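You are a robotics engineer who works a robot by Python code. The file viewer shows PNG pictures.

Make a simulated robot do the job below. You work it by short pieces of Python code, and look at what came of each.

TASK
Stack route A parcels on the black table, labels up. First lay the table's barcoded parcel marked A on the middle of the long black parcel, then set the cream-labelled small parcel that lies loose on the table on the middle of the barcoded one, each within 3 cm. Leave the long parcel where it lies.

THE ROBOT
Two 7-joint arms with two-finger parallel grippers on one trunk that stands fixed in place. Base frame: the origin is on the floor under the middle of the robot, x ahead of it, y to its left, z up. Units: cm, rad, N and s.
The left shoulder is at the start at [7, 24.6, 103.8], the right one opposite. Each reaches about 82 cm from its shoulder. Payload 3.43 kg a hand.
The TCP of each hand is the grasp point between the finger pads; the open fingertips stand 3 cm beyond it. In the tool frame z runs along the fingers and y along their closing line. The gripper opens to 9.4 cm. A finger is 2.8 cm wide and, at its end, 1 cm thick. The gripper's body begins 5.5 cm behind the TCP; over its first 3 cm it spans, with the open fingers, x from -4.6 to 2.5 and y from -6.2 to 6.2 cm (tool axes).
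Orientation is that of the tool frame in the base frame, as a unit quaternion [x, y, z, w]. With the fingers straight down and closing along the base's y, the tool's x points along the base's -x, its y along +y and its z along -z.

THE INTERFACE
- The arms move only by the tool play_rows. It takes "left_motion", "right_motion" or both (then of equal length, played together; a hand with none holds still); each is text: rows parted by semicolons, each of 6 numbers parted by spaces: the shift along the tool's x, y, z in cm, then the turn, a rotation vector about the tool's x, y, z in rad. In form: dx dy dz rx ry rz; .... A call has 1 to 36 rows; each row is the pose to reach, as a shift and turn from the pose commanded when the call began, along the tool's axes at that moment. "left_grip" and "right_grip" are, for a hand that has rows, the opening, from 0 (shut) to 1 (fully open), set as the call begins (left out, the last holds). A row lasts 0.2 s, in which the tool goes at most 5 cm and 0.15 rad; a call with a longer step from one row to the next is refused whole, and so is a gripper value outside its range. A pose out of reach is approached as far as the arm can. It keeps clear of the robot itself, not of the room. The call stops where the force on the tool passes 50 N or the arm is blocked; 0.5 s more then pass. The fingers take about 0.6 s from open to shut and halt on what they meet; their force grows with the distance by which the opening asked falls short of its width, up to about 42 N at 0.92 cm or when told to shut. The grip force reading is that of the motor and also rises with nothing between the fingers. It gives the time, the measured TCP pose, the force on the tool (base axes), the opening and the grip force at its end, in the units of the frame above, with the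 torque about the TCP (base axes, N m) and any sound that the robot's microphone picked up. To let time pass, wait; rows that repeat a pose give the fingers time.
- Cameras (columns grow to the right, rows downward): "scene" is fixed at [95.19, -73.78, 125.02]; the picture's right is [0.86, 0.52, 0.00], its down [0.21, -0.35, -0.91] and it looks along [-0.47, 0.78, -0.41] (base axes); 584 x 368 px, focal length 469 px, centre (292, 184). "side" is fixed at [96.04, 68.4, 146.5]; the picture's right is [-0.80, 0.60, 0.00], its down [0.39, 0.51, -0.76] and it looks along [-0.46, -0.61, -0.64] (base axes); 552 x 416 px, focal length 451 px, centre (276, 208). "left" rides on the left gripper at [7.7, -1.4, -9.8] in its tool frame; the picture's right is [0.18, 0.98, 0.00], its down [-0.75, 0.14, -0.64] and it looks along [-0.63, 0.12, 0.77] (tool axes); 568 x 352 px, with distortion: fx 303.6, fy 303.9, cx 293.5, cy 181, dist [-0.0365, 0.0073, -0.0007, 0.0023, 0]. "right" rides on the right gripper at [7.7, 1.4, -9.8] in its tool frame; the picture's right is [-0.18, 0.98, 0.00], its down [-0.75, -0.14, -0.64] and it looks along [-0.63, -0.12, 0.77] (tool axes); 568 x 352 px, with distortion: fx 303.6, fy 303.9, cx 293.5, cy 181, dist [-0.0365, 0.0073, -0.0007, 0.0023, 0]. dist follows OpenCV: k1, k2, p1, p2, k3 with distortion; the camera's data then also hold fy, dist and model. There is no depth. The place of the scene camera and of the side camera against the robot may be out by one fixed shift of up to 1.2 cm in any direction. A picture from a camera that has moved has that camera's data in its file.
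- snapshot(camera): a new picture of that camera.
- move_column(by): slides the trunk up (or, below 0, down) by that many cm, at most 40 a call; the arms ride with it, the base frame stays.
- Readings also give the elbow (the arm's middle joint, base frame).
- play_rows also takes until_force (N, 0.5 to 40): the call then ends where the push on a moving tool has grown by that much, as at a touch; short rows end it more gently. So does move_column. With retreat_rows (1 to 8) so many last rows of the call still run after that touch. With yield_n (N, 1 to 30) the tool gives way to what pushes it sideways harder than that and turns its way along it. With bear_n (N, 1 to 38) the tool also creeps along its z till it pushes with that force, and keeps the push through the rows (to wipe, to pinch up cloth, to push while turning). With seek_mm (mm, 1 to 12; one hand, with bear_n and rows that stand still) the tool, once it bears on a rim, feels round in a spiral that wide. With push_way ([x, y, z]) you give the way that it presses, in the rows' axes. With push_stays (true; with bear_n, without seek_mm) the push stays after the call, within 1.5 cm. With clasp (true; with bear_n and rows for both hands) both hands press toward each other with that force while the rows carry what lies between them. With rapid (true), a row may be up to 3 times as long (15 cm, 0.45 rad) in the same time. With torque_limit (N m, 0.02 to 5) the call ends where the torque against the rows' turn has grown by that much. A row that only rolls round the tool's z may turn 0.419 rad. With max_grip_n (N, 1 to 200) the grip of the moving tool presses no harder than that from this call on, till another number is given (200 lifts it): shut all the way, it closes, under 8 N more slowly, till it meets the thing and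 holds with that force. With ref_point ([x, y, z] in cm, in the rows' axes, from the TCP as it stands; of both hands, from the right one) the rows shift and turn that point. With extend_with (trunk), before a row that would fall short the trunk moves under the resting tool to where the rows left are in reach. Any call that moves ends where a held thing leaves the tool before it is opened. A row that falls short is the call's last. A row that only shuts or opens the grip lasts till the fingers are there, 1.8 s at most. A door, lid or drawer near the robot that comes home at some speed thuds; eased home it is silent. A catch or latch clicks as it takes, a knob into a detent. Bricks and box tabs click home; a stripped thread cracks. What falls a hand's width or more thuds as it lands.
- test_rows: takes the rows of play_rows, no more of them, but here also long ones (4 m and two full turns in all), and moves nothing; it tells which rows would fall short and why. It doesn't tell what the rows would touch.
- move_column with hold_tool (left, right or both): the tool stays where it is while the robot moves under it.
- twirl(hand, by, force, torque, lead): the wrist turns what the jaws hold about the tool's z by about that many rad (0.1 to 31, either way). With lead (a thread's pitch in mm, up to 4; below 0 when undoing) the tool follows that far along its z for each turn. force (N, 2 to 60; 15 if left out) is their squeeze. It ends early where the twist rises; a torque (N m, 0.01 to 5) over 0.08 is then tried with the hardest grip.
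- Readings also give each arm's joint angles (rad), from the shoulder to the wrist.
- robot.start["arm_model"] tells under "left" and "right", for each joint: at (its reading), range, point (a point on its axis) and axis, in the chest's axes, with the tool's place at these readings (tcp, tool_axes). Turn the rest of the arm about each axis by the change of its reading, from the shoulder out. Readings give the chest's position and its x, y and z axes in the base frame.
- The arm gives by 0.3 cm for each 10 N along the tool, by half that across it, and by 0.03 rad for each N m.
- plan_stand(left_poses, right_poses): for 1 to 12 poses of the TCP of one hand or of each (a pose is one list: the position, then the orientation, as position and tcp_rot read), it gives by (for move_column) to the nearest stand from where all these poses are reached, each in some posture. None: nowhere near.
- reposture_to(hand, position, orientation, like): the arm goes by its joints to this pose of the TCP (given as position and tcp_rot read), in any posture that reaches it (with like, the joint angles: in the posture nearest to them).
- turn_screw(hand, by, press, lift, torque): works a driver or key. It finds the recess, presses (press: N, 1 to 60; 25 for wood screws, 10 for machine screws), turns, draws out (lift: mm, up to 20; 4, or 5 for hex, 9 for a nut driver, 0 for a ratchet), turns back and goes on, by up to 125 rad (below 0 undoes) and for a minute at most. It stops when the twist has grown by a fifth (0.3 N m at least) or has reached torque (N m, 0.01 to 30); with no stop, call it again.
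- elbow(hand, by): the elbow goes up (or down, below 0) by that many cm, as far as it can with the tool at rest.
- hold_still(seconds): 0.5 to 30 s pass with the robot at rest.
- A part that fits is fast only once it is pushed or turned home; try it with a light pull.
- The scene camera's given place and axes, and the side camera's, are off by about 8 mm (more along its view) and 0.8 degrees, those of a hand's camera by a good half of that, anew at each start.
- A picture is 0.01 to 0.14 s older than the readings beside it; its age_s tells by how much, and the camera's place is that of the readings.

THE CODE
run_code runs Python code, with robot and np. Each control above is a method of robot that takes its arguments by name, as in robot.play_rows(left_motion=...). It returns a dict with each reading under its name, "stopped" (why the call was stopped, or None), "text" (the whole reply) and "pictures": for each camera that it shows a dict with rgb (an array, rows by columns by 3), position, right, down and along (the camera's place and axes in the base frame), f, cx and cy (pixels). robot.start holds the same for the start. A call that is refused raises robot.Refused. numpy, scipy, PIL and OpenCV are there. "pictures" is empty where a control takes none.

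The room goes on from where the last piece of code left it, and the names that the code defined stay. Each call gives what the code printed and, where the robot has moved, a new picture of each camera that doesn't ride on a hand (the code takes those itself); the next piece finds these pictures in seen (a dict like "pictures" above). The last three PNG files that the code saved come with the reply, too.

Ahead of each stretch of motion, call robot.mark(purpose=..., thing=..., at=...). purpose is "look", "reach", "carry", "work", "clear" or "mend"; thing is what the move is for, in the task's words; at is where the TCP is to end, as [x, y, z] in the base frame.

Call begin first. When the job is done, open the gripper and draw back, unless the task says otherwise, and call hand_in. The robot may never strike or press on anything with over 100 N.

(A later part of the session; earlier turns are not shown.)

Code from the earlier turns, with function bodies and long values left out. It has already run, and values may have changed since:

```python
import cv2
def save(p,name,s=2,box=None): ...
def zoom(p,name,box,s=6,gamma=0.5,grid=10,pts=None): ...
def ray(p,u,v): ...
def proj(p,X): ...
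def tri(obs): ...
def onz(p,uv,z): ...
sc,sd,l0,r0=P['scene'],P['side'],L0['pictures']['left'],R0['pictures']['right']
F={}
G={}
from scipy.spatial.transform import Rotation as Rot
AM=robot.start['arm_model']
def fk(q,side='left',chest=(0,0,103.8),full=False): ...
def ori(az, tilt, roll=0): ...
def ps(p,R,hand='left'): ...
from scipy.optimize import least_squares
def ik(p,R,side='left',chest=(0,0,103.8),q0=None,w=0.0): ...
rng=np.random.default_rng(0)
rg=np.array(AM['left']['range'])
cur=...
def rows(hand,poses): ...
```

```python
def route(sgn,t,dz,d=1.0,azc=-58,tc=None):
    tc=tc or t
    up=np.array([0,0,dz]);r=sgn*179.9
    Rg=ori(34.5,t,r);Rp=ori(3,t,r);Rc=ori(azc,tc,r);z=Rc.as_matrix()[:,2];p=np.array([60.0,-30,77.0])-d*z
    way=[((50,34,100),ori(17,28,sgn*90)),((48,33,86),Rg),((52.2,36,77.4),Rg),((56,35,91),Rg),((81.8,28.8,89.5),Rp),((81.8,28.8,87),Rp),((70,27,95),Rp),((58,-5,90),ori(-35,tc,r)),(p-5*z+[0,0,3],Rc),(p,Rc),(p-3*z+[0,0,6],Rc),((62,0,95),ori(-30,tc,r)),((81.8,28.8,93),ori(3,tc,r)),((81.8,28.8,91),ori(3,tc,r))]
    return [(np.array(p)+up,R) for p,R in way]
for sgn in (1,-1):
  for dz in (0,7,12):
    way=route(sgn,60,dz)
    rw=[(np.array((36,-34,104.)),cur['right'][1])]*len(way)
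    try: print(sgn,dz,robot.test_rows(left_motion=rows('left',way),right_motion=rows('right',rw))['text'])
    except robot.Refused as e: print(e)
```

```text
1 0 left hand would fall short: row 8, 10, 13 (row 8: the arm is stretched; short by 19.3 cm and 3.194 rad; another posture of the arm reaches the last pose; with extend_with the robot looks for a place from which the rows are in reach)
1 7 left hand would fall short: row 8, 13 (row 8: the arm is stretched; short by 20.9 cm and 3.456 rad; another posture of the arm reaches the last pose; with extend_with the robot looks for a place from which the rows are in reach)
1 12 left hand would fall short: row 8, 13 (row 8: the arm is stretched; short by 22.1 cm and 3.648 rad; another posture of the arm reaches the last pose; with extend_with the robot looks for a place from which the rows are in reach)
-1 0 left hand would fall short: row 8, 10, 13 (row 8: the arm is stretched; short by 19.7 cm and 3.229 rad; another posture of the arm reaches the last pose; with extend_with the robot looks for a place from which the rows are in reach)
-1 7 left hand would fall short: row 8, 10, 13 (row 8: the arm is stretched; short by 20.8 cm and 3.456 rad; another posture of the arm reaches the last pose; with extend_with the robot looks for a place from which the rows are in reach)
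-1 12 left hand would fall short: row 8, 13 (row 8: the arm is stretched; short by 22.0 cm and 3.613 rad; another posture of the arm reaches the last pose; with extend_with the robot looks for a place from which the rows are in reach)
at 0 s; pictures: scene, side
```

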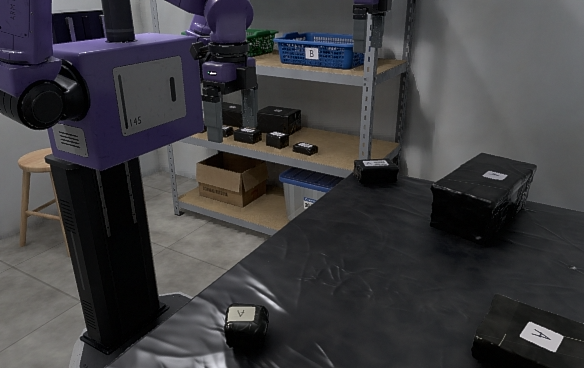

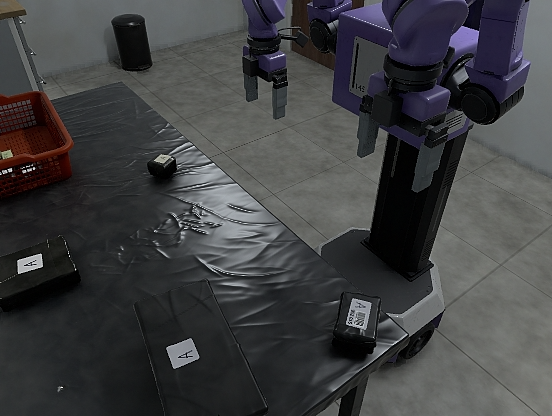

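```python
def rows(hand,poses):
    p0,R0_=cur[hand];out=[];prev=np.zeros(3)
    for p,R in poses:
        v=(R0_.inv()*R).as_rotvec();n=np.linalg.norm(v)
        if n>1e-6:
            v2=v*(n-2*np.pi)/n
            if np.linalg.norm(v2-prev)<np.linalg.norm(v-prev): v=v2
        prev=v
        out.append(' '.join('%.4f'%x for x in np.r_[R0_.inv().apply(np.array(p)-p0),v]))
    return '; '.join(out)
for sgn in (1,-1):
 for t in (55,60):
  for dz in (0,7,12,16):
    way=route(sgn,t,dz)
    rw=[(np.array((36,-34,104.)),cur['right'][1])]*len(way)
    try: print(sgn,t,dz,robot.test_rows(left_motion=rows('left',way),right_motion=rows('right',rw))['text'][:150])
    except robot.Refused as e: print(e)
```

```text
1 55 0 left hand would fall short: row 10 (row 10: joint 2, 7 at its end (1 is at the shoulder); short by 1.2 cm and 0.0 rad; another posture of the arm reac
1 55 7 every row is in reach
1 55 12 every row is in reach
1 55 16 every row is in reach
1 60 0 left hand would fall short: row 10 (row 10: the arm would meet the robot's body; short by 0.7 cm and 0.0 rad; another posture of the arm reaches the l
1 60 7 every row is in reach
1 60 12 every row is in reach
1 60 16 every row is in reach
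-1 55 0 left hand would fall short: row 2, 3, 4, 5, 8, 9, 10, 11, 12 (row 2: the arm would meet the robot's body; short by 7.2 cm and 0.977 rad; another postu
-1 55 7 left hand would fall short: row 2, 3, 4, 5, 9, 10, 11, 12 (row 2: joint 1, 7 at its end (1 is at the shoulder); short by 13.8 cm and 1.902 rad; anothe
-1 55 12 left hand would fall short: row 2, 3, 4, 5, 9, 10, 11, 12 (row 2: joint 1, 7 at its end (1 is at the shoulder); short by 13.7 cm and 1.885 rad; anothe
-1 55 16 left hand would fall short: row 2, 3, 4, 5, 9, 10, 11, 12, 13 (row 2: joint 1, 7 at its end (1 is at the shoulder); short by 13.5 cm and 1.85 rad; ano
-1 60 0 left hand would fall short: row 2, 3, 4, 5, 8, 9, 10, 11, 12 (row 2: the arm would meet the robot's body; short by 8.1 cm and 1.1 rad; another posture
-1 60 7 left hand would fall short: row 2, 3, 4, 5, 10 (row 2: joint 1, 7 at its end (1 is at the shoulder); short by 13.8 cm and 1.92 rad; another posture of
-1 60 12 left hand would fall short: row 2, 3, 4, 5, 10, 11 (row 2: joint 1, 7 at its end (1 is at the shoulder); short by 13.7 cm and 1.902 rad; another postu
-1 60 16 left hand would fall short: row 2, 3, 4, 5, 9, 10, 11 (row 2: joint 1, 7 at its end (1 is at the shoulder); short by 13.5 cm and 1.885 rad; another po
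at 0 s; pictures: scene, side
```

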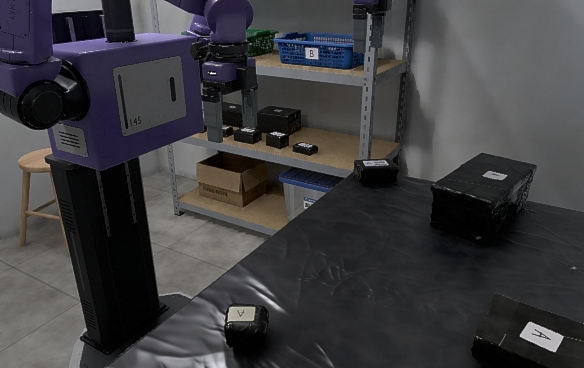

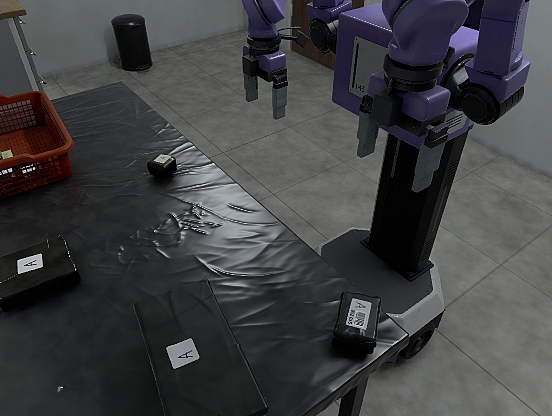

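```python
from scipy.spatial.transform import Slerp
from scipy.interpolate import make_interp_spline
from math import comb
for z in (77.7,78.5):
    a,b,c=[onz(l0,uv,z) for uv in [(256,14),(291,83),(337.5,54)]]
    print(a,b,c,np.linalg.norm(a-b),np.linalg.norm(b-c),(a+c)/2)
print('shelf foot',onz(sc,(178,215),0))
def ease(n,a=0.25):
    t=(np.arange(n*50)+.5)/(n*50);v=np.minimum(1,np.minimum(t,1-t)/a);s=np.cumsum(v)/v.sum()
    return s[49::50]
def path(hand,ctrl,R1,n,a=0.25,start=None,rs=(0,1)):
    # Bezier curve through control points, orientation turned on the way
    p0,Ra=start or cur[hand];C=np.array([p0]+[np.array(c,float) for c in ctrl]);k=len(C)-1
    u=np.linspace(0,1,400);B=np.stack([comb(k,i)*u**i*(1-u)**(k-i) for i in range(k+1)],1)@C
    L=np.r_[0,np.cumsum(np.linalg.norm(np.diff(B,axis=0),axis=1))];L=L/L[-1] if L[-1]>0 else u
    sl=Slerp([0,1],Rot.concatenate([Ra,R1]))
    return [(np.array([np.interp(s,L,B[:,j]) for j in range(3)]),sl(float(np.clip((s-rs[0])/(rs[1]-rs[0]),0,1)))) for s in ease(n,a)]
TILT=56
Rg=ori(34.5,TILT,180);zg=Rg.as_matrix()[:,2]
Bc=np.array([53.1,36.6,76.6])
pre=Bc-5.5*zg+[0,0,4.5];print(pre)
pa=path('left',[pre+[0,0,10]],Rg,25)
print(robot.test_rows(left_motion=rows('left',pa))['text'])
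way=pa[::3]+route(1,TILT,10)[2:]
rw=[(np.array((36,-34,104.)),cur['right'][1])]*len(way)
print(robot.test_rows(left_motion=rows('left',way),right_motion=rows('right',rw))['text'])
print((cur['left'][1].inv()*Rg).as_rotvec())
```

```text
[51.41 30.44 77.7 ] [59.69 36.56 77.7 ] [54.38 42.19 77.7 ] 10.296251745174068 7.739056790074608 [52.895 36.315 77.7  ]
[51.25 30.5  78.5 ] [59.37 36.51 78.5 ] [54.16 42.03 78.5 ] 10.102202730098023 7.590421595669113 [52.705 36.265 78.5  ]
shelf foot [-80.62  93.66   0.  ]
[49.34222634 34.01735372 84.17556097]
every row is in reach
every row is in reach
[-1.21332101  0.37674619  2.28192493]
at 0 s; pictures: scene, side
```

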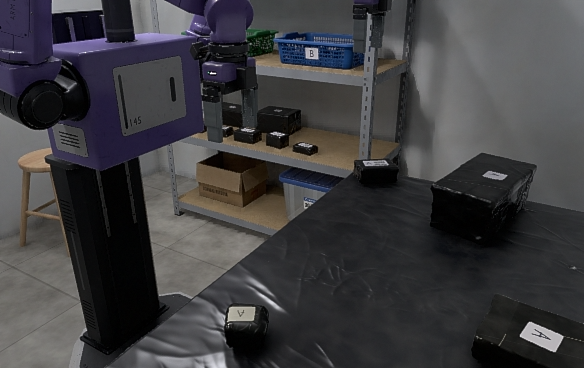

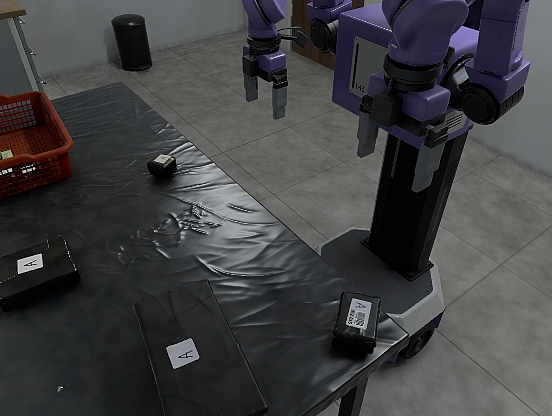

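```python
Rg=ori(36,TILT,180);zg=Rg.as_matrix()[:,2]
Bc=np.array([52.9,36.4,76.6])
pre=Bc-5.0*zg+[0,0,4.0]
def play(left=None,right=None,**kw):
    a={}
    if left: a['left_motion']=rows('left',left)
    if right: a['right_motion']=rows('right',right)
    r=robot.play_rows(**a,**kw)
    for h,pp in (('left',left),('right',right)):
        if pp:
            cur[h]=(np.array(pp[-1][0],float),pp[-1][1]) if not r['stopped'] else (np.array(r[h+'_position']),Rot.from_quat(r[h+'_tcp_rot']))
    print(r['text']);return r
pa=path('left',[pre+[0,0,10]],Rg,25)
t=robot.test_rows(left_motion=rows('left',pa))['text'];print(t)
assert t.startswith('every')
robot.mark(purpose='reach',thing='barcoded parcel marked A',at=[float(x) for x in pre.round(1)])
r=robot.move_column(by=-10);print(r['text'])
for h in cur: cur[h]=(np.array(r[h+'_position']),cur[h][1])
L1=robot.snapshot(camera='left')['pictures']['left'];R1=robot.snapshot(camera='right')['pictures']['right']
pa=path('left',[pre],Rg,25)
t=robot.test_rows(left_motion=rows('left',pa))['text'];print(t)
assert t.startswith('every')
r=play(left=pa)
print(cur['left'][0],cur['left'][1].as_quat())
L2=robot.snapshot(camera='left')['pictures']['left']
zoom(L2,'a.png',(0,0,568,352),2,0.6,20)
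```

```text
every row is in reach
clock: 1.8
left_position: [49.9, 35.12, 101.63]
left_tcp_rot: [0.0, 1.0, 0.0, 0.001]
left_contact_force: [-0.4, 0.0, -0.2]
left_ft_torque: [0.0, 0.0, 0.02]
left_finger_gap: 9.39
left_finger_force: 0.1
left_joint angles: [2.873, 0.031, -0.267, 1.398, 0.593, -1.777, 0.281]
left_elbow: [17.53, 26.24, 120.99]
right_position: [41.69, -7.81, 91.05]
right_tcp_rot: [0.0, 1.0, 0.0, 0.001]
right_contact_force: [0.1, 0.5, -0.2]
right_ft_torque: [0.01, -0.04, 0.01]
right_finger_gap: 9.39
right_finger_force: 0.1
right_joint angles: [2.96, 0.031, 0.511, 1.878, 0.243, -1.323, 0.929]
right_elbow: [14.65, -24.28, 121.86]
trunk travel left (down, up): [-51.8, 32.2]
chest position: [0.05, -0.08, 93.81]
chest axes: [[1.0, 0.0, 0.0001], [0.0, 1.0, 0.0], [-0.0001, 0.0, 1.0]]
every row is in reach
clock: 7.1
left_position: [49.59, 34.01, 83.3]
left_tcp_rot: [0.84, 0.273, 0.446, -0.144]
left_contact_force: [-0.3, 0.5, 0.5]
left_ft_torque: [-0.02, -0.02, 0.01]
left_finger_gap: 9.39
left_finger_force: 0.0
left_joint angles: [2.89, -0.065, -0.021, 2.351, -1.96, -0.635, -0.34]
left_elbow: [17.03, 22.64, 121.04]
right_position: [41.66, -7.7, 90.92]
right_tcp_rot: [0.0, 1.0, 0.0, 0.0]
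right_contact_force: [-0.5, 0.1, 0.2]
right_ft_torque: [0.02, 0.0, 0.01]
right_finger_gap: 9.39
right_finger_force: 0.1
right_joint angles: [2.958, 0.031, 0.511, 1.88, 0.243, -1.321, 0.927]
right_elbow: [14.65, -24.28, 121.86]
left joints allow a turn about the tool's z of: [0.873, -3.665]
trunk travel left (down, up): [-51.8, 32.2]
chest position: [0.07, -0.07, 93.83]
chest axes: [[1.0, 0.0, -0.0001], [0.0, 1.0, -0.0001], [0.0001, 0.0001, 1.0]]
[49.54647257 33.96351971 83.39596452] [ 0.83973306  0.27284581  0.44649399 -0.14507469]
at 7 s; pictures: scene, side, a.png
```

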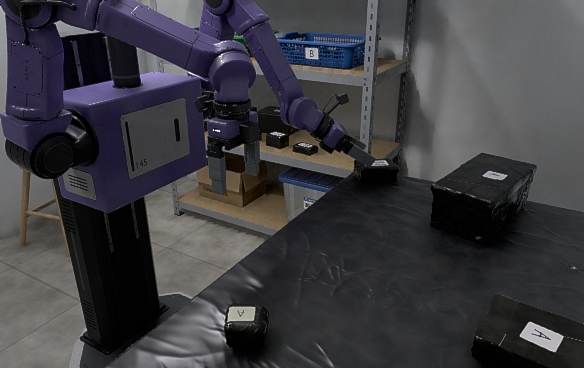

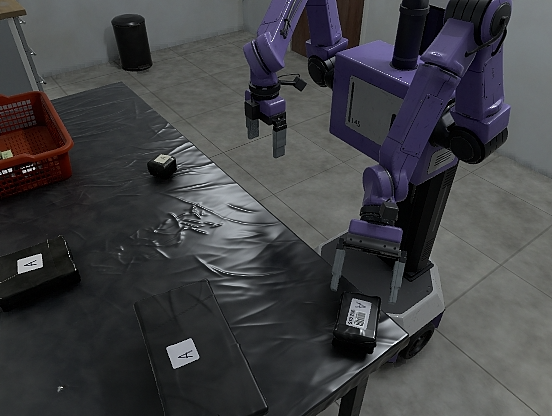

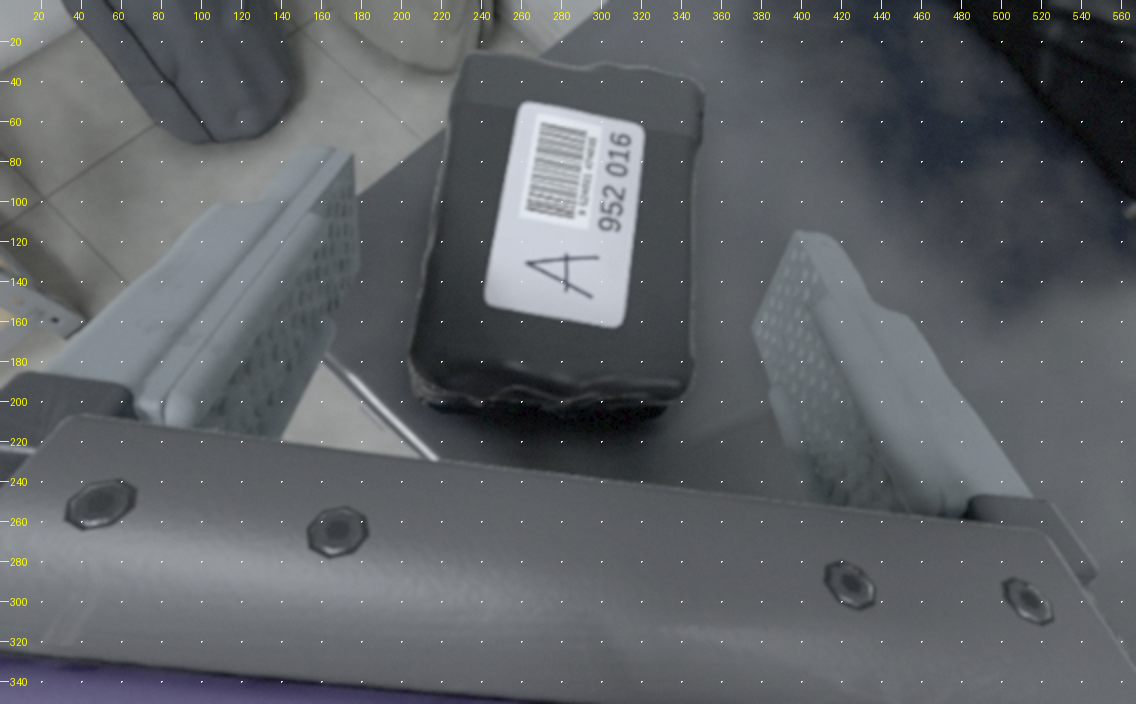

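```python
S2=dict(seen);r2=r
zoom(L1,'a.png',(0,0,568,352),2,0.6,20)
def tips(p,R,gap=9.39):
    out=[]
    for s in (1,-1):
        out.append([p+R.apply([x,s*(gap/2+y),3]) for x,y in ((-1.2,0),(1.2,0),(1.2,1),(-1.2,1),(-1.2,0))])
    return out
pl=np.array(r['left_position']);Rl=Rot.from_quat(r['left_tcp_rot']);pr=np.array(r['right_position']);Rr=Rot.from_quat(r['right_tcp_rot'])
zoom(S2['side'],'b.png',(310,230,420,370),7,0.6,10,[[proj(sd,x) for x in t] for t in tips(pl,Rl)])
zoom(S2['scene'],'c.png',(195,120,410,210),6,0.6,10,[[proj(sc,x) for x in t] for t in tips(pl,Rl)+tips(pr,Rr)])
for k,uv in zip(['b1','b2','b3','b4'],[(311,164),(240,151.5),(259.5,48.7),(322.5,61.5)]):
    print(k,tri([(L2,uv),F[k][1]]),tri([(L2,uv),F[k][0]]),tri([(L2,uv),F[k][2]]))
print([[proj(L2,x).round() for x in t[:2]] for t in tips(pl,Rl)])
```

```text
b1 (array([52.08, 34.07, 79.07]), [0.04, 0.04]) (array([52.41, 34.12, 78.56]), [0.1, 0.1]) (array([49.42, 33.23, 86.19]), [0.35, 0.35])
b2 (array([49.87, 37.18, 79.26]), [0.16, 0.16]) (array([50.13, 37.63, 78.46]), [0.17, 0.17]) (array([47.91, 35.42, 86.2 ]), [0.08, 0.08])
b3 (array([55.37, 40.97, 79.45]), [0.17, 0.17]) (array([55.58, 41.4 , 78.62]), [0.19, 0.19]) (array([52.99, 39.  , 83.35]), [0.13, 0.13])
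b4 (array([57.57, 37.9 , 79.39]), [0.0, 0.0]) (array([57.95, 38.03, 78.65]), [0.16, 0.16]) (array([54.91, 36.47, 83.14]), [0.31, 0.31])
[[array([376., 168.]), array([394., 129.])], [array([196., 140.]), array([195.,  95.])]]
at 7 s; pictures: a.png, b.png, c.png
```

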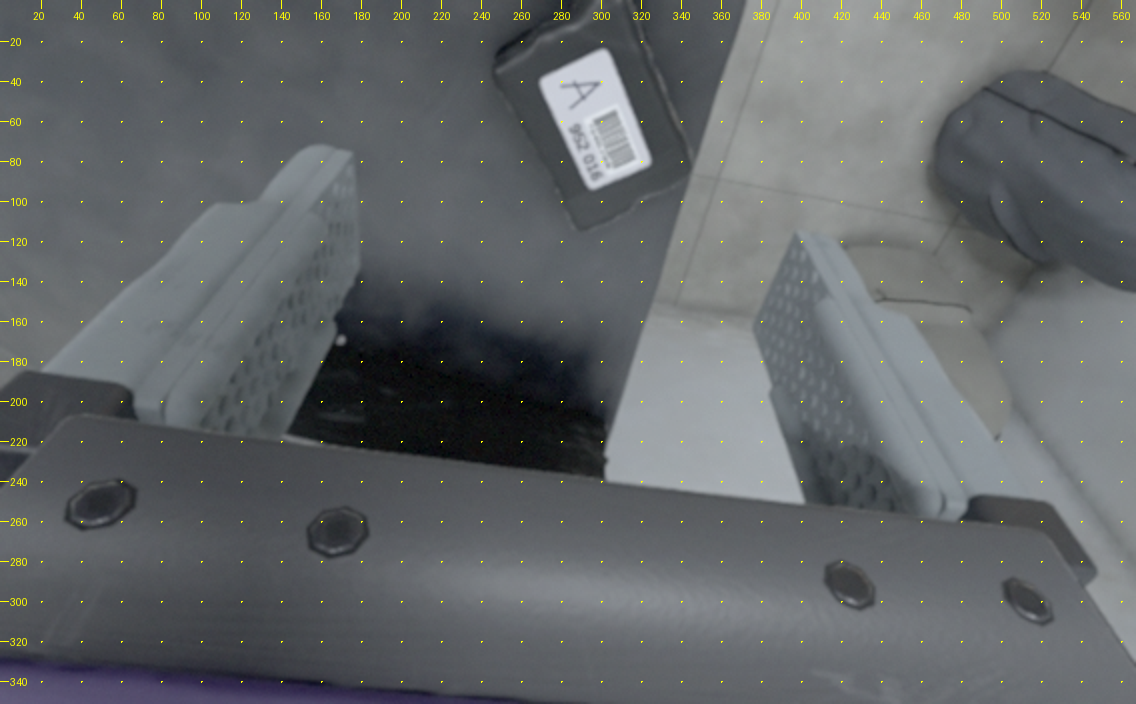

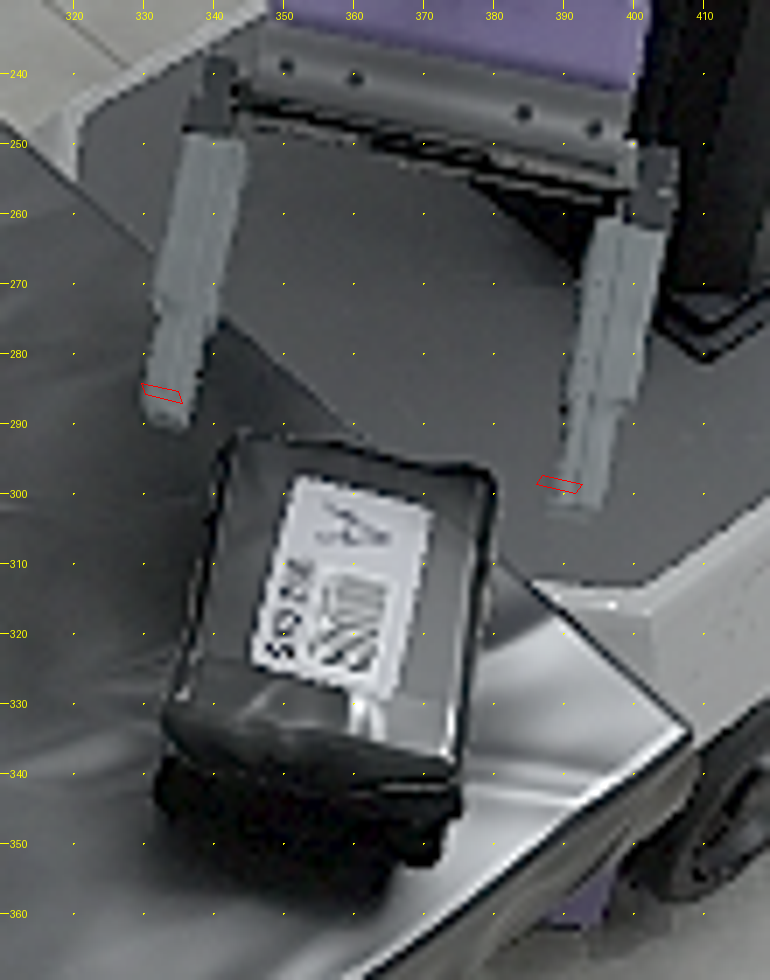

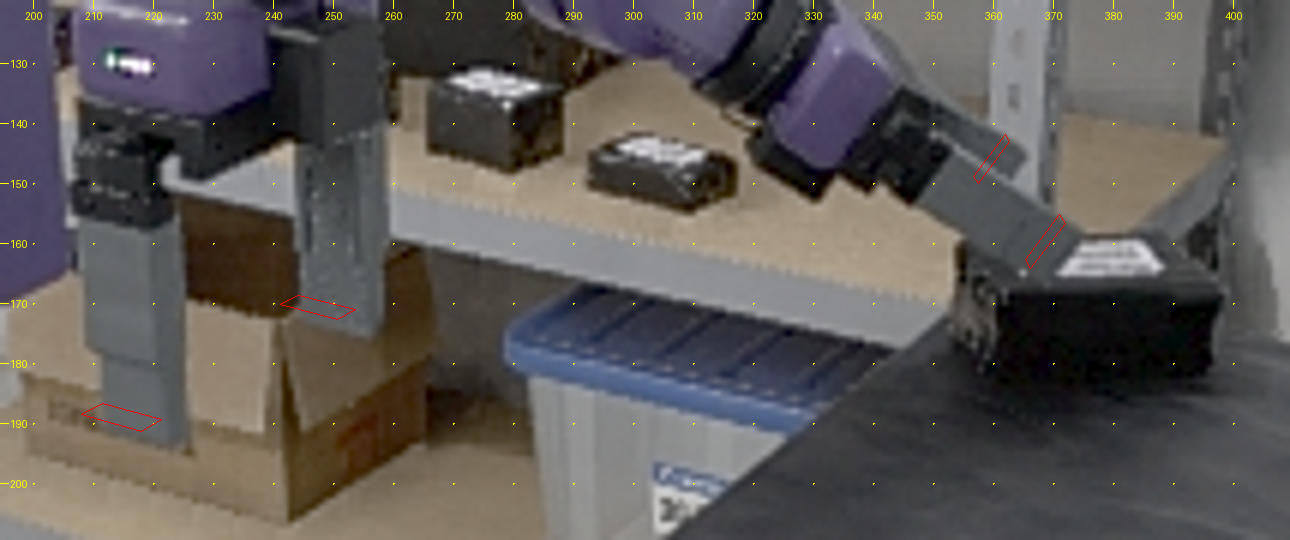

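```python
def refine_quad(p,quad):
    g=cv2.cvtColor(p['rgb'],cv2.COLOR_RGB2GRAY).astype(float)
    from scipy.ndimage import map_coordinates
    Q=np.array(quad,float);c=Q.mean(0);lines=[]
    for i in range(4):
        a,b=Q[i],Q[(i+1)%4];d=(b-a)/np.linalg.norm(b-a);n=np.array([d[1],-d[0]])
        if n@(a-c)<0:n=-n
        pts=[]
        for t in np.linspace(.2,.8,15):
            o=a+(b-a)*t;s=np.linspace(-2.5,3,56);v=map_coordinates(g,[o[1]+s*n[1],o[0]+s*n[0]],order=1)
            th=(v.max()+v[-8:].mean())/2;k=np.where(v>th)[0][-1];pts.append(o+n*(s[k]+.05))
        pts=np.array(pts);m=pts.mean(0);_,_,V=np.linalg.svd(pts-m);lines.append((V[1],V[1]@m))
    return np.array([np.linalg.solve([lines[i-1][0],lines[i][0]],[lines[i-1][1],lines[i][1]]) for i in range(4)])
obs=[] # (camname, picture, pointname, uv)
def addq(cam,p,pre_,quad,ref=True):
    q=refine_quad(p,quad) if ref else np.array(quad,float)
    print(cam,pre_,q.round(1).tolist())
    for i in range(4): obs.append((cam,p,pre_+str(i+1),q[i]))
addq('left',L2,'b',[(311,164),(240,151.5),(259.5,48.7),(322.5,61.5)])
addq('left',L1,'b',[(268,39),(303.5,22),(326,80.5),(295,95)])
addq('left',l0,'b',[F['b%d'%i][2][1] for i in range(1,5)])
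addq('side',sd,'b',[F['b%d'%i][1][1] for i in range(1,5)])
addq('scene',sc,'b',[F['b%d'%i][0][1] for i in range(1,5)],False)
addq('left',l0,'L',[F['L%d'%i][2][1] for i in range(1,5)],False)
addq('side',sd,'L',[F['L%d'%i][1][1] for i in range(1,5)])
addq('scene',sc,'L',[F['L%d'%i][0][1] for i in range(1,5)])
addq('scene',sc,'c',[G['c%d'%i][0][1] for i in range(1,5)],False)
addq('side',sd,'c',[G['c%d'%i][1][1] for i in range(1,5)],False)
addq('scene',sc,'t',[(528.5,320.3),(564,335.7),(554.5,352.7),(518.3,336)])
addq('side',sd,'t',[(42.7,267),(17.5,274),(16.3,259.3),(41,252.5)])
for k in ('Lc1','Lc2','Lc4'):
    for (p,uv),c in zip(F[k],('scene','side','left')): obs.append((c,p,k,np.array(uv,float)))
st=robot.start
PL0=(np.array(st['left_position']),Rot.from_quat(st['left_tcp_rot']));PR0=(np.array(st['right_position']),Rot.from_quat(st['right_tcp_rot']))
PL2=(pl,Rl);PR2=(pr,Rr)
# gripper features: ('tip',sx,sy,outer) or ('scr',sy,outer)
gobs=[('left',L2,PL2,('tip',1,1,0),(398,115)),('left',L2,PL2,('tip',-1,1,0),(376,163)),('left',L2,PL2,('tip',1,-1,0),(176,76)),('left',L2,PL2,('tip',-1,-1,0),(179.5,134)),
('left',L2,PL2,('scr',-1,1),(50,251.5)),('left',L2,PL2,('scr',-1,0),(168.5,265.5)),('left',L2,PL2,('scr',1,0),(424.5,292)),('left',L2,PL2,('scr',1,1),(513.5,300)),
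('side',sd,PL2,('scr',1,1),(350.3,239)),('side',sd,PL2,('scr',1,0),(360.2,240.7)),('side',sd,PL2,('scr',-1,0),(384.3,245.7)),('side',sd,PL2,('scr',-1,1),(394.3,247.8)),
('side',sd,PL2,('tip',0,1,.5),(333,290)),('side',sd,PL2,('tip',0,-1,.5),(391.7,302)),
('scene',sc,PR2,('tip',1,-1,1),(211.5,193)),('scene',sc,PR2,('tip',-1,-1,0),(225.5,193.5)),('scene',sc,PR2,('tip',1,1,0),(244.5,173.5)),('scene',sc,PR2,('tip',-1,1,0),(255.5,176)),
('scene',sc,PL2,('tip',1,1,1),(374.5,158.5)),('scene',sc,PL2,('tip',-1,1,1),(368.5,166.5)),('scene',sc,PL2,('tip',1,-1,0),(365.5,145)),
('scene',sc,PR0,('tip',1,-1,1),(207.7,140.3)),('scene',sc,PR0,('tip',-1,-1,0),(221.7,141)),
('side',sd,PR0,('tip',-1,-1,0),(248,101)),('side',sd,PR0,('tip',1,-1,0),(257,98.7)),('side',sd,PR0,('tip',-1,1,1),(275,118.5)),('side',sd,PR0,('tip',1,1,1),(284,115.7)),
('side',sd,PL0,('tip',-1,-1,0),(360.5,157.3)),('side',sd,PL0,('tip',1,-1,0),(373,152.5)),('side',sd,PL0,('tip',-1,1,1),(416.5,192.3)),('side',sd,PL0,('tip',1,1,1),(428.5,187))]
def corr(p,e):
    M=np.array([p['right'],p['down'],p['along']]).T;M2=M@Rot.from_rotvec(e[3:]).as_matrix()
    q=dict(p);q['position']=p['position']+M@e[:3];q['right'],q['down'],q['along']=M2.T;return q
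CAMS=['scene','side','left']
def bundle():
    names=sorted({o[2] for o in obs})
    X0=np.array([tri([(o[1],o[3]) for o in obs if o[2]==n])[0] for n in names])
    g0=np.array([1.25,4.9,0.9,3.0, 2.0,2.0,3.6,-6.3]);gs=np.array([.15,.3,.15,.1,.6,.5,.5,.6])
    def res(x):
        E={c:x[6*i:6*i+6] for i,c in enumerate(CAMS)};g=x[18:26];X=x[26:].reshape(-1,3);o_=[]
        for c,p,n,uv in obs: o_+=list((proj(corr(p,E[c]),X[names.index(n)])-uv)/(1.0 if c=='left' else .6))
        for c,p,(tp,tR),f,uv in gobs:
            loc=[f[1]*g[0],f[2]*(g[1]+f[3]*g[2]),g[3]] if f[0]=='tip' else [g[4],f[1]*g[5+f[2]],g[7]]
            o_+=list((proj(corr(p,E[c]),tp+tR.apply(loc))-uv)/(2.0 if c=='left' else .8))
        for c in CAMS: o_+=list(E[c]/(np.array([.6,.6,.9,.01,.01,.01])*(.55 if c=='left' else 1)))
        return np.r_[o_,(g-g0)/gs]
    s=least_squares(res,np.r_[np.zeros(18),g0,X0.ravel()])
    E={c:s.x[6*i:6*i+6] for i,c in enumerate(CAMS)}
    print('rms',np.sqrt((s.fun**2).mean()),'max',abs(s.fun).max(),s.x[18:26].round(2))
    for c in CAMS: print(c,E[c].round(3))
    X=dict(zip(names,s.x[26:].reshape(-1,3)))
    for n in names: print(n,X[n].round(2))
    return E,X
E,X=bundle()
```

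```text
left b [[310.9, 164.2], [240.4, 151.7], [259.7, 49.0], [322.5, 62.5]]
left b [[268.0, 39.7], [303.0, 22.6], [326.0, 81.3], [294.3, 95.2]]
left b [[273.3, 17.5], [301.0, 3.6], [319.8, 52.7], [293.9, 64.5]]
side b [[351.9, 297.6], [371.4, 302.3], [365.5, 330.0], [345.2, 323.6]]
scene b [[364.5, 165.5], [362.0, 160.0], [385.0, 159.5], [389.0, 165.0]]
left L [[207.5, 209.3], [232.0, 215.0], [226.5, 231.3], [202.7, 226.3]]
side L [[191.1, 337.5], [199.6, 357.8], [173.2, 369.0], [165.3, 347.2]]
scene L [[480.9, 175.9], [488.2, 170.2], [507.5, 174.7], [501.8, 180.1]]
scene c [[228.5, 306.0], [255.3, 306.0], [253.5, 320.5], [226.3, 321.0]]
side c [[170.8, 155.3], [163.0, 163.0], [153.2, 160.0], [161.0, 153.3]]
scene t [[528.6, 320.7], [564.0, 335.6], [554.6, 352.5], [518.3, 336.0]]
side t [[42.7, 266.3], [17.6, 273.8], [16.7, 259.7], [40.9, 252.8]]
rms 0.5034825138811613 max 1.9314007504259252 [ 1.31  4.81  0.88  2.89  2.42  2.17  3.96 -6.5 ]
scene [-0.649 -0.026  0.49   0.007 -0.002  0.006]
side [ 0.195 -0.638  0.694 -0.001 -0.003 -0.003]
left [ 0.249  0.387  0.956 -0.002  0.006  0.003]
L1 [81.23 26.86 85.15]
L2 [81.95 30.86 85.21]
L3 [86.04 30.17 85.29]
L4 [85.38 26.15 85.4 ]
Lc1 [73.  17.6 85. ]
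Lc2 [78.14 43.02 84.89]
Lc4 [85.79 14.71 85.03]
b1 [51.79 33.46 79.43]
b2 [49.69 36.49 79.5 ]
b3 [54.88 40.08 79.47]
b4 [56.96 37.03 79.5 ]
c1 [ 56.78 -30.03  79.63]
c2 [ 60.17 -27.93  79.59]
c3 [ 61.75 -30.68  79.56]
c4 [ 58.43 -32.68  79.46]
t1 [95.68 -9.91 78.98]
t2 [100.24 -10.82  79.01]
t3 [ 99.39 -15.    78.97]
t4 [ 94.85 -14.06  78.97]
at 7 s; pictures: none, as the robot has not moved
```

```python
scC,sdC=corr(sc,E['scene']),corr(sd,E['side'])
l2=corr(L2,E['left']);l1=corr(L1,E['left']);l0c=corr(l0,E['left'])
lab=np.mean([X['b%d'%i] for i in range(1,5)],0);d=X['b4']-X['b1']+X['b3']-X['b2'];az=np.degrees(np.arctan2(d[1],d[0]));print(lab,az)
u=np.array([np.cos(np.radians(az)),np.sin(np.radians(az)),0]);v=np.array([-u[1],u[0],0])
for uv in [(231,26),(224,50),(219,90),(210,135),(204,180),(212,200),(240,195),(280,203),(335,198),(346,180),(345,130),(346,90),(351,50),(340,36),(300,31),(260,27)]:
    q=onz(l2,uv,79.2)-lab;print(uv,round(q@u,2),round(q@v,2))
# table edge: two lines seen from several cameras
for z in (74.5,75,75.5,76):
    print(z,'corner',onz(sdC,(408,334.5),z),'front',onz(l2,(163,177),z),onz(l2,(216,228),z),onz(sdC,(340,274),z),onz(scC,(307,209),z),onz(scC,(352,172),z),'long foot',onz(scC,(429.5,225),z),onz(scC,(485,246),z),'bar foot',(onz(scC,(378,182.5),z)-lab)@v)
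```

```text
[53.32964231 36.76298349 79.47302459] 34.6034437424321
(231, 26) 4.57 3.75
(224, 50) 2.84 3.82
(219, 90) 0.26 3.6
(210, 135) -2.41 3.55
(204, 180) -4.82 3.37
(212, 200) -5.75 2.8
(240, 195) -5.28 1.5
(280, 203) -5.38 -0.53
(335, 198) -4.67 -3.33
(346, 180) -3.6 -3.85
(345, 130) -0.73 -3.57
(346, 90) 1.83 -3.44
(351, 50) 4.68 -3.55
(340, 36) 5.54 -2.78
(300, 31) 5.26 -0.29
(260, 27) 4.92 2.09
74.5 corner [46.32 43.47 74.5 ] front [46.3  40.12 74.5 ] [46.29 35.37 74.5 ] [46.19 24.96 74.5 ] [46.33 12.61 74.5 ] [46.04 38.82 74.5 ] long foot [73.37 19.45 74.5 ] [85.54 16.42 74.5 ] bar foot -1.9032870284880257
75 corner [46.66 43.63 75.  ] front [46.29 39.93 75.  ] [46.28 35.29 75.  ] [46.53 25.26 75.  ] [46.8  11.76 75.  ] [46.52 37.7  75.  ] long foot [73.58 18.53 75.  ] [85.63 15.53 75.  ] bar foot -3.0276257541579596
75.5 corner [47.  43.8 75.5] front [46.28 39.73 75.5 ] [46.27 35.22 75.5 ] [46.87 25.56 75.5 ] [47.28 10.9  75.5 ] [47.01 36.58 75.5 ] long foot [73.79 17.6  75.5 ] [85.71 14.63 75.5 ] bar foot -4.1462855476444425
76 corner [47.34 43.97 76.  ] front [46.27 39.54 76.  ] [46.25 35.15 76.  ] [47.21 25.85 76.  ] [47.76 10.04 76.  ] [47.49 35.47 76.  ] long foot [74.   16.68 76.  ] [85.8  13.74 76.  ] bar foot -5.256714318760906
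at 7 s; pictures: none, as the robot has not moved
```

```python
Rg=ori(az,TILT,180)
gp=np.array([lab[0],lab[1],78.5])-1.1*u
robot.mark(purpose='reach',thing='barcoded parcel marked A',at=[float(x) for x in gp.round(1)])
r=play(left=path('left',[gp-0.8*u+[0,0,2],gp],Rg,8),until_force=8)
if not r['stopped']:
    r=play(left=[cur['left']],left_grip=0,max_grip_n=22)
L3=robot.snapshot(camera='left')['pictures']['left']
zoom(L3,'a.png',(0,0,568,352),2,0.6,20)
zoom(robot.snapshot(camera='scene')['pictures']['scene'],'b.png',(300,120,420,210),8,0.6,10)
```

```text
clock: 10.3
left_position: [52.47, 36.23, 78.41]
left_tcp_rot: [0.844, 0.262, 0.447, -0.138]
left_contact_force: [-0.7, 0.3, -0.4]
left_ft_torque: [0.03, 0.01, -0.02]
left_finger_gap: 9.39
left_finger_force: 0.1
left_joint angles: [2.672, 0.065, -0.065, 2.238, -2.164, -0.747, -0.199]
left_elbow: [22.6, 26.87, 118.09]
right_position: [41.66, -7.68, 90.93]
right_tcp_rot: [0.0, 1.0, 0.0, 0.0]
right_contact_force: [0.0, 0.0, -0.4]
right_ft_torque: [-0.01, 0.01, 0.03]
right_finger_gap: 9.39
right_finger_force: 0.0
right_joint angles: [2.958, 0.031, 0.511, 1.88, 0.243, -1.321, 0.927]
right_elbow: [14.65, -24.28, 121.86]
left joints allow a turn about the tool's z of: [1.047, -3.84]
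trunk travel left (down, up): [-51.8, 32.2]
chest position: [0.06, -0.06, 93.83]
chest axes: [[1.0, 0.0, 0.0], [0.0, 1.0, -0.0002], [0.0, 0.0002, 1.0]]
clock: 11.3
left_position: [52.49, 36.23, 78.44]
left_tcp_rot: [0.844, 0.261, 0.447, -0.14]
left_contact_force: [-0.5, 0.2, 0.2]
left_mean force: [-0.28, -0.05, 0.3]
left_ft_torque: [0.05, 0.02, -0.02]
left_finger_gap: 7.91
left_finger_force: 20.0
left_joint angles: [2.672, 0.063, -0.065, 2.236, -2.161, -0.744, -0.202]
left_elbow: [22.85, 26.47, 118.15]
right_position: [41.66, -7.7, 90.92]
right_tcp_rot: [0.0, 1.0, 0.0, 0.0]
right_contact_force: [-0.8, 0.2, -0.4]
right_mean force: [-0.08, -0.12, -0.1]
right_ft_torque: [0.0, 0.05, 0.02]
right_finger_gap: 9.39
right_finger_force: 0.1
right_joint angles: [2.958, 0.031, 0.511, 1.878, 0.243, -1.321, 0.927]
right_elbow: [14.65, -24.28, 121.86]
left joints allow a turn about the tool's z of: [1.047, -3.84]
trunk travel left (down, up): [-51.8, 32.2]
chest position: [0.07, -0.08, 93.83]
chest axes: [[1.0, 0.0, -0.0001], [0.0, 1.0, 0.0], [0.0001, 0.0, 1.0]]
at 11 s; pictures: scene, side, a.png, b.png
```

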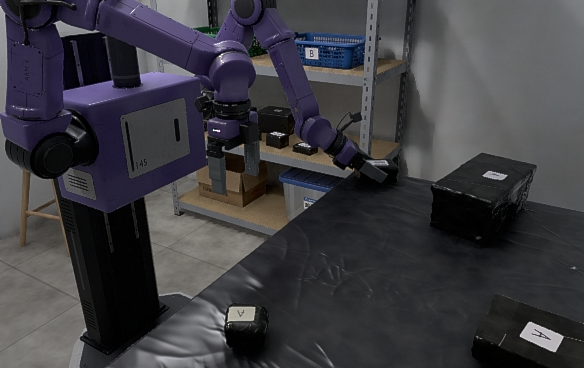

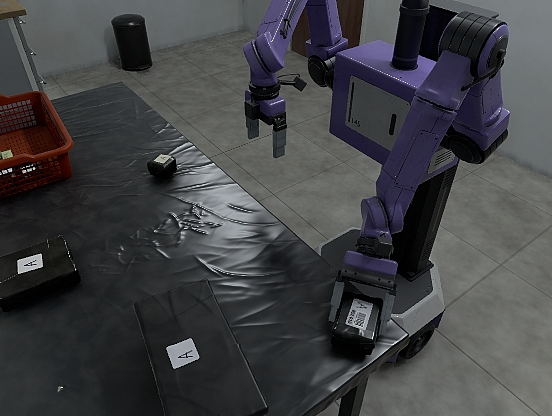

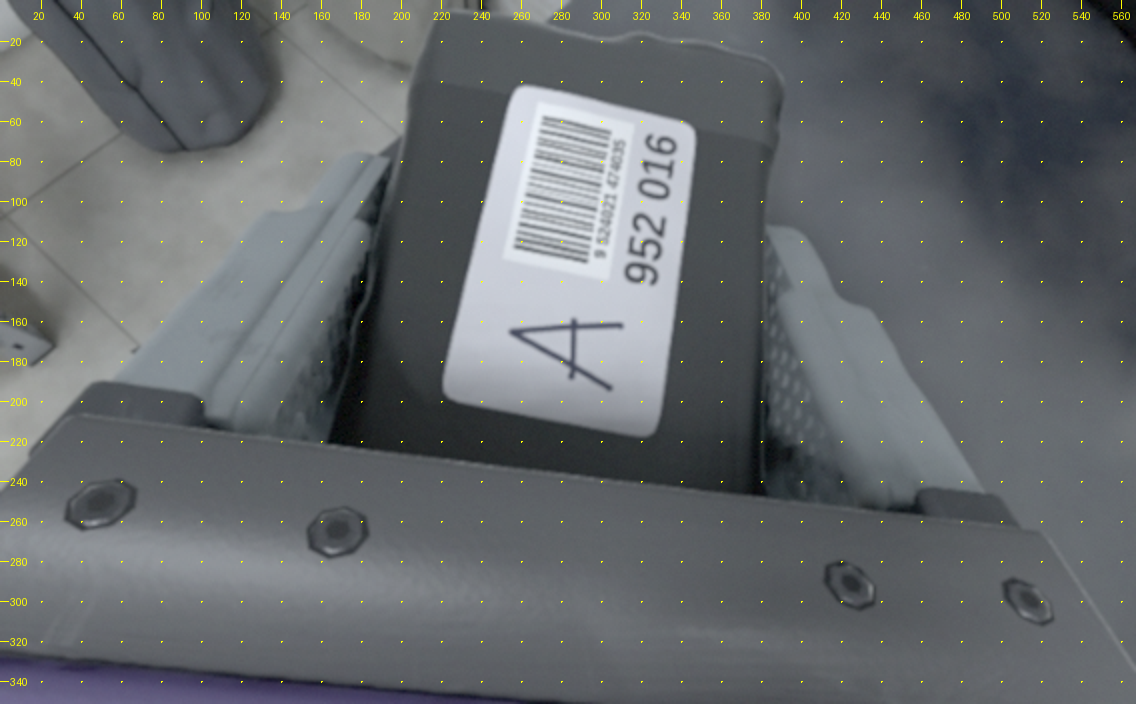

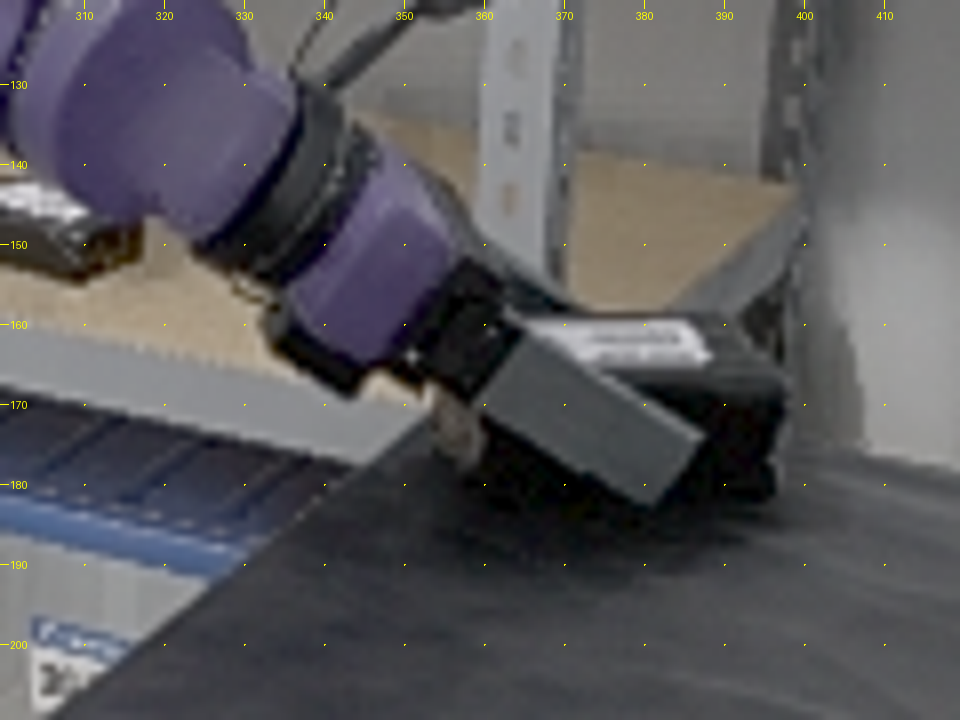

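```python
Lc=(X['Lc2']+X['Lc4'])/2;print(Lc)
def uv_(a): return np.array([np.cos(np.radians(a)),np.sin(np.radians(a)),0])
ok=None
for azp in (-11,-5,2):
    Rp=ori(azp,TILT,180)
    tp=np.array([Lc[0],Lc[1],88.3])-1.1*uv_(azp);hv=tp+[0,0,1.8]
    pa=path('left',[gp+[0,0,15],(60,33.5,95),hv+[-2,0,4.5],hv],Rp,20,rs=(0.1,0.95))
    t=robot.test_rows(left_motion=rows('left',pa+[(tp-[0,0,1],Rp)]))['text'];print(azp,t)
    if t.startswith('every'): ok=azp;break
print(np.array([p for p,_ in pa]).round(1))
assert ok is not None and all(p[2]>91 for p,_ in pa if 62<p[0]<78)
robot.mark(purpose='carry',thing='barcoded parcel marked A',at=[float(x) for x in tp.round(1)])
r=play(left=pa)
L4=robot.snapshot(camera='left')['pictures']['left']
zoom(L4,'a.png',(0,0,568,352),2,0.6,20)
zoom(robot.snapshot(camera='scene')['pictures']['scene'],'b.png',(400,100,560,250),6,0.6,10)
```

```text
[81.96891735 28.86465853 84.96134191]
-11 every row is in reach
[[52.4 36.1 78.8]
 [52.4 36.1 79.6]
 [52.5 36.1 80.9]
 [52.7 36.  82.7]
 [53.2 35.9 85. ]
 [54.2 35.6 87.4]
 [55.8 35.1 89.5]
 [57.8 34.5 91.1]
 [60.1 33.9 92.2]
 [62.5 33.2 93. ]
 [65.  32.6 93.4]
 [67.6 31.9 93.6]
 [70.1 31.3 93.6]
 [72.7 30.7 93.4]
 [75.3 30.1 93. ]
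 [77.5 29.6 92.4]
 [79.2 29.3 91.7]
 [80.3 29.1 90.9]
 [80.8 29.1 90.3]
 [80.9 29.1 90.1]]
clock: 15.8
left_position: [80.94, 29.09, 89.98]
left_tcp_rot: [0.878, -0.084, 0.469, 0.045]
left_contact_force: [0.1, -0.4, -2.1]
left_ft_torque: [-0.02, 0.02, -0.03]
left_finger_gap: 7.91
left_finger_force: 20.4
left_joint angles: [2.147, 0.063, -0.157, 0.859, -2.435, 0.518, -1.021]
left_elbow: [32.57, 26.97, 107.01]
right_position: [41.69, -7.69, 90.91]
right_tcp_rot: [0.0, 1.0, 0.0, 0.0]
right_contact_force: [-0.7, -0.2, 0.8]
right_ft_torque: [0.0, 0.02, 0.01]
right_finger_gap: 9.39
right_finger_force: 0.1
right_joint angles: [2.958, 0.031, 0.511, 1.88, 0.243, -1.321, 0.927]
right_elbow: [14.65, -24.28, 121.86]
left joints allow a turn about the tool's z of: [2.094, -4.189]
trunk travel left (down, up): [-51.8, 32.2]
chest position: [0.09, -0.07, 93.83]
chest axes: [[1.0, 0.0, -0.0004], [0.0, 1.0, -0.0001], [0.0004, 0.0001, 1.0]]
at 16 s; pictures: scene, side, a.png, b.png
```

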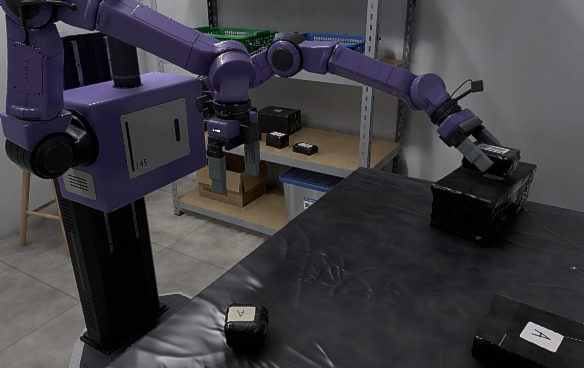

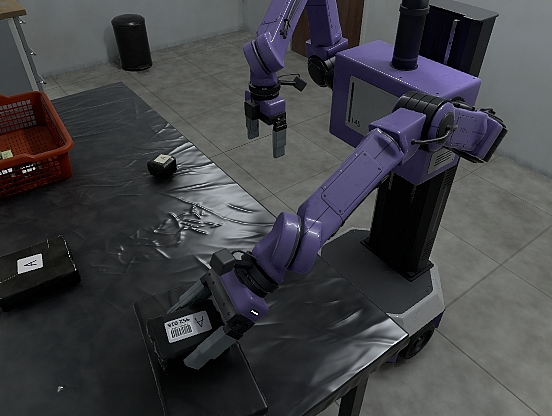

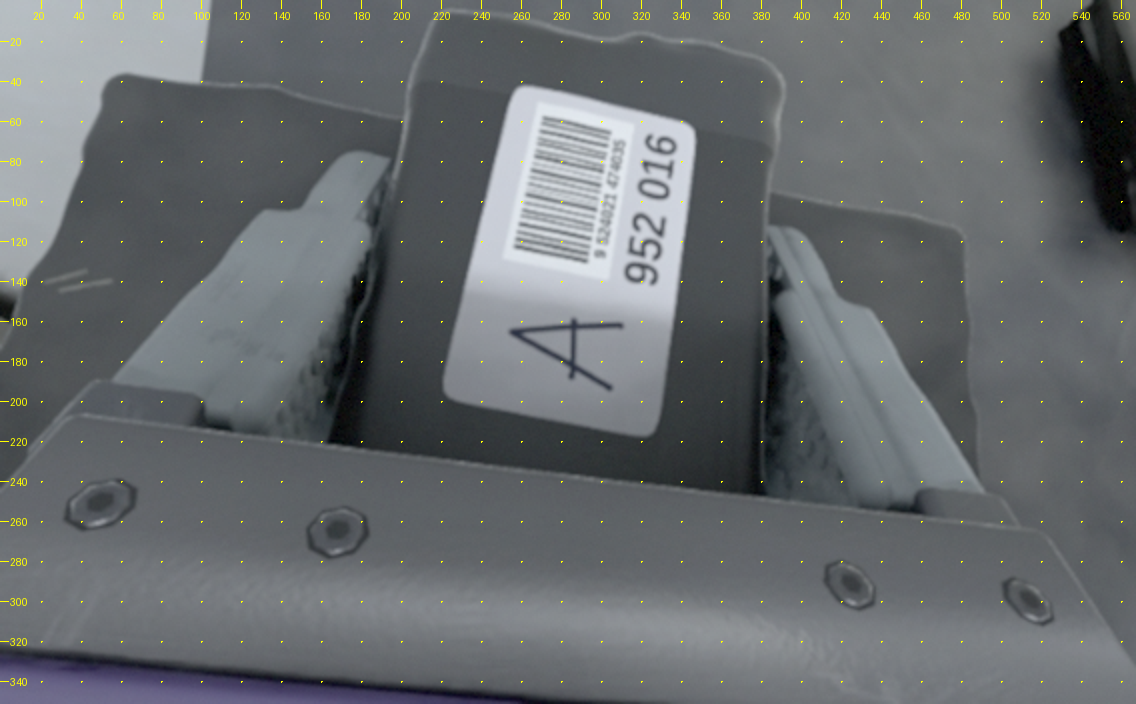

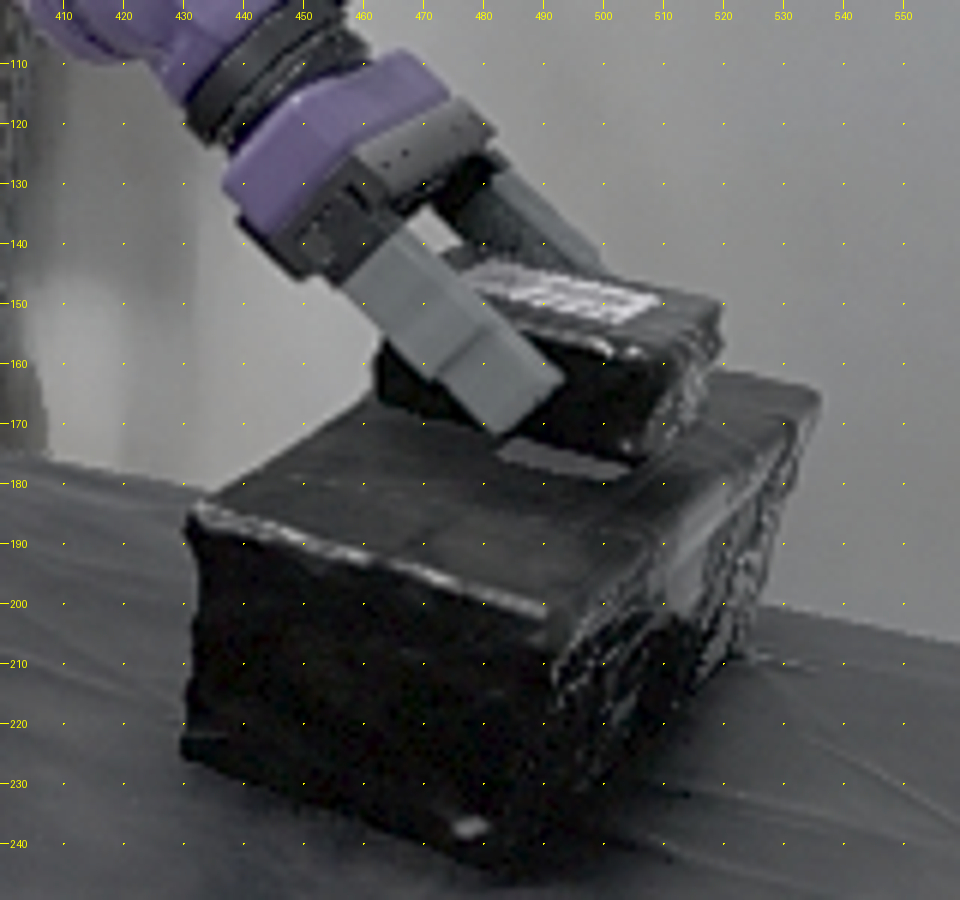

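```python
l4=corr(L4,E['left'])
a=onz(l4,(52,35),85);b=onz(l4,(482,112),85);print(a,b,X['Lc4'])
mid=(a+b+X['Lc1']+X['Lc2'])/4;print('middle',mid)
assert np.linalg.norm((mid-Lc)[:2])<0.8
tp=np.array([mid[0],mid[1],88.3])-1.1*uv_(azp)
robot.mark(purpose='carry',thing='barcoded parcel marked A',at=[float(x) for x in tp.round(1)])
dn=[(np.array([tp[0],tp[1],z]),Rp) for z in (89.7,89.3,89.0,88.75,88.55,88.35,88.15,87.95,87.75,87.55,87.35,87.15)]
r=play(left=dn,until_force=3.5)
zoom(robot.snapshot(camera='scene')['pictures']['scene'],'b.png',(400,100,560,250),6,0.6,10)
```

```text
[90.89 41.11 85.  ] [85.8  14.69 85.  ] [85.79495186 14.71353502 85.03075866]
middle [81.95946512 29.1047364  84.9731024 ]
clock: 17.6
left_position: [80.84, 29.3, 88.76]
left_tcp_rot: [0.879, -0.085, 0.466, 0.044]
left_contact_force: [0.0, 0.4, 2.3]
left_ft_torque: [0.07, 0.06, -0.04]
left_finger_gap: 7.91
left_finger_force: 20.9
left_joint angles: [2.135, 0.075, -0.138, 0.876, -2.416, 0.487, -1.052]
left_elbow: [32.9, 27.21, 106.72]
right_position: [41.66, -7.7, 90.91]
right_tcp_rot: [0.0, 1.0, 0.0, 0.0]
right_contact_force: [-0.2, -0.8, 0.7]
right_ft_torque: [0.0, 0.01, 0.01]
right_finger_gap: 9.39
right_finger_force: 0.1
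right_joint angles: [2.958, 0.031, 0.511, 1.88, 0.243, -1.321, 0.927]
right_elbow: [14.65, -24.28, 121.86]
left joints allow a turn about the tool's z of: [2.094, -4.189]
trunk travel left (down, up): [-51.8, 32.2]
chest position: [0.06, -0.08, 93.82]
chest axes: [[1.0, 0.0, 0.0], [0.0, 1.0, 0.0], [0.0, 0.0, 1.0]]
stopped in row 7 (left hand): the force on the tool changed by as much as was asked; the commanded pose now lies on the row's line, as far along as the tool got
at 18 s; pictures: scene, side, b.png
```

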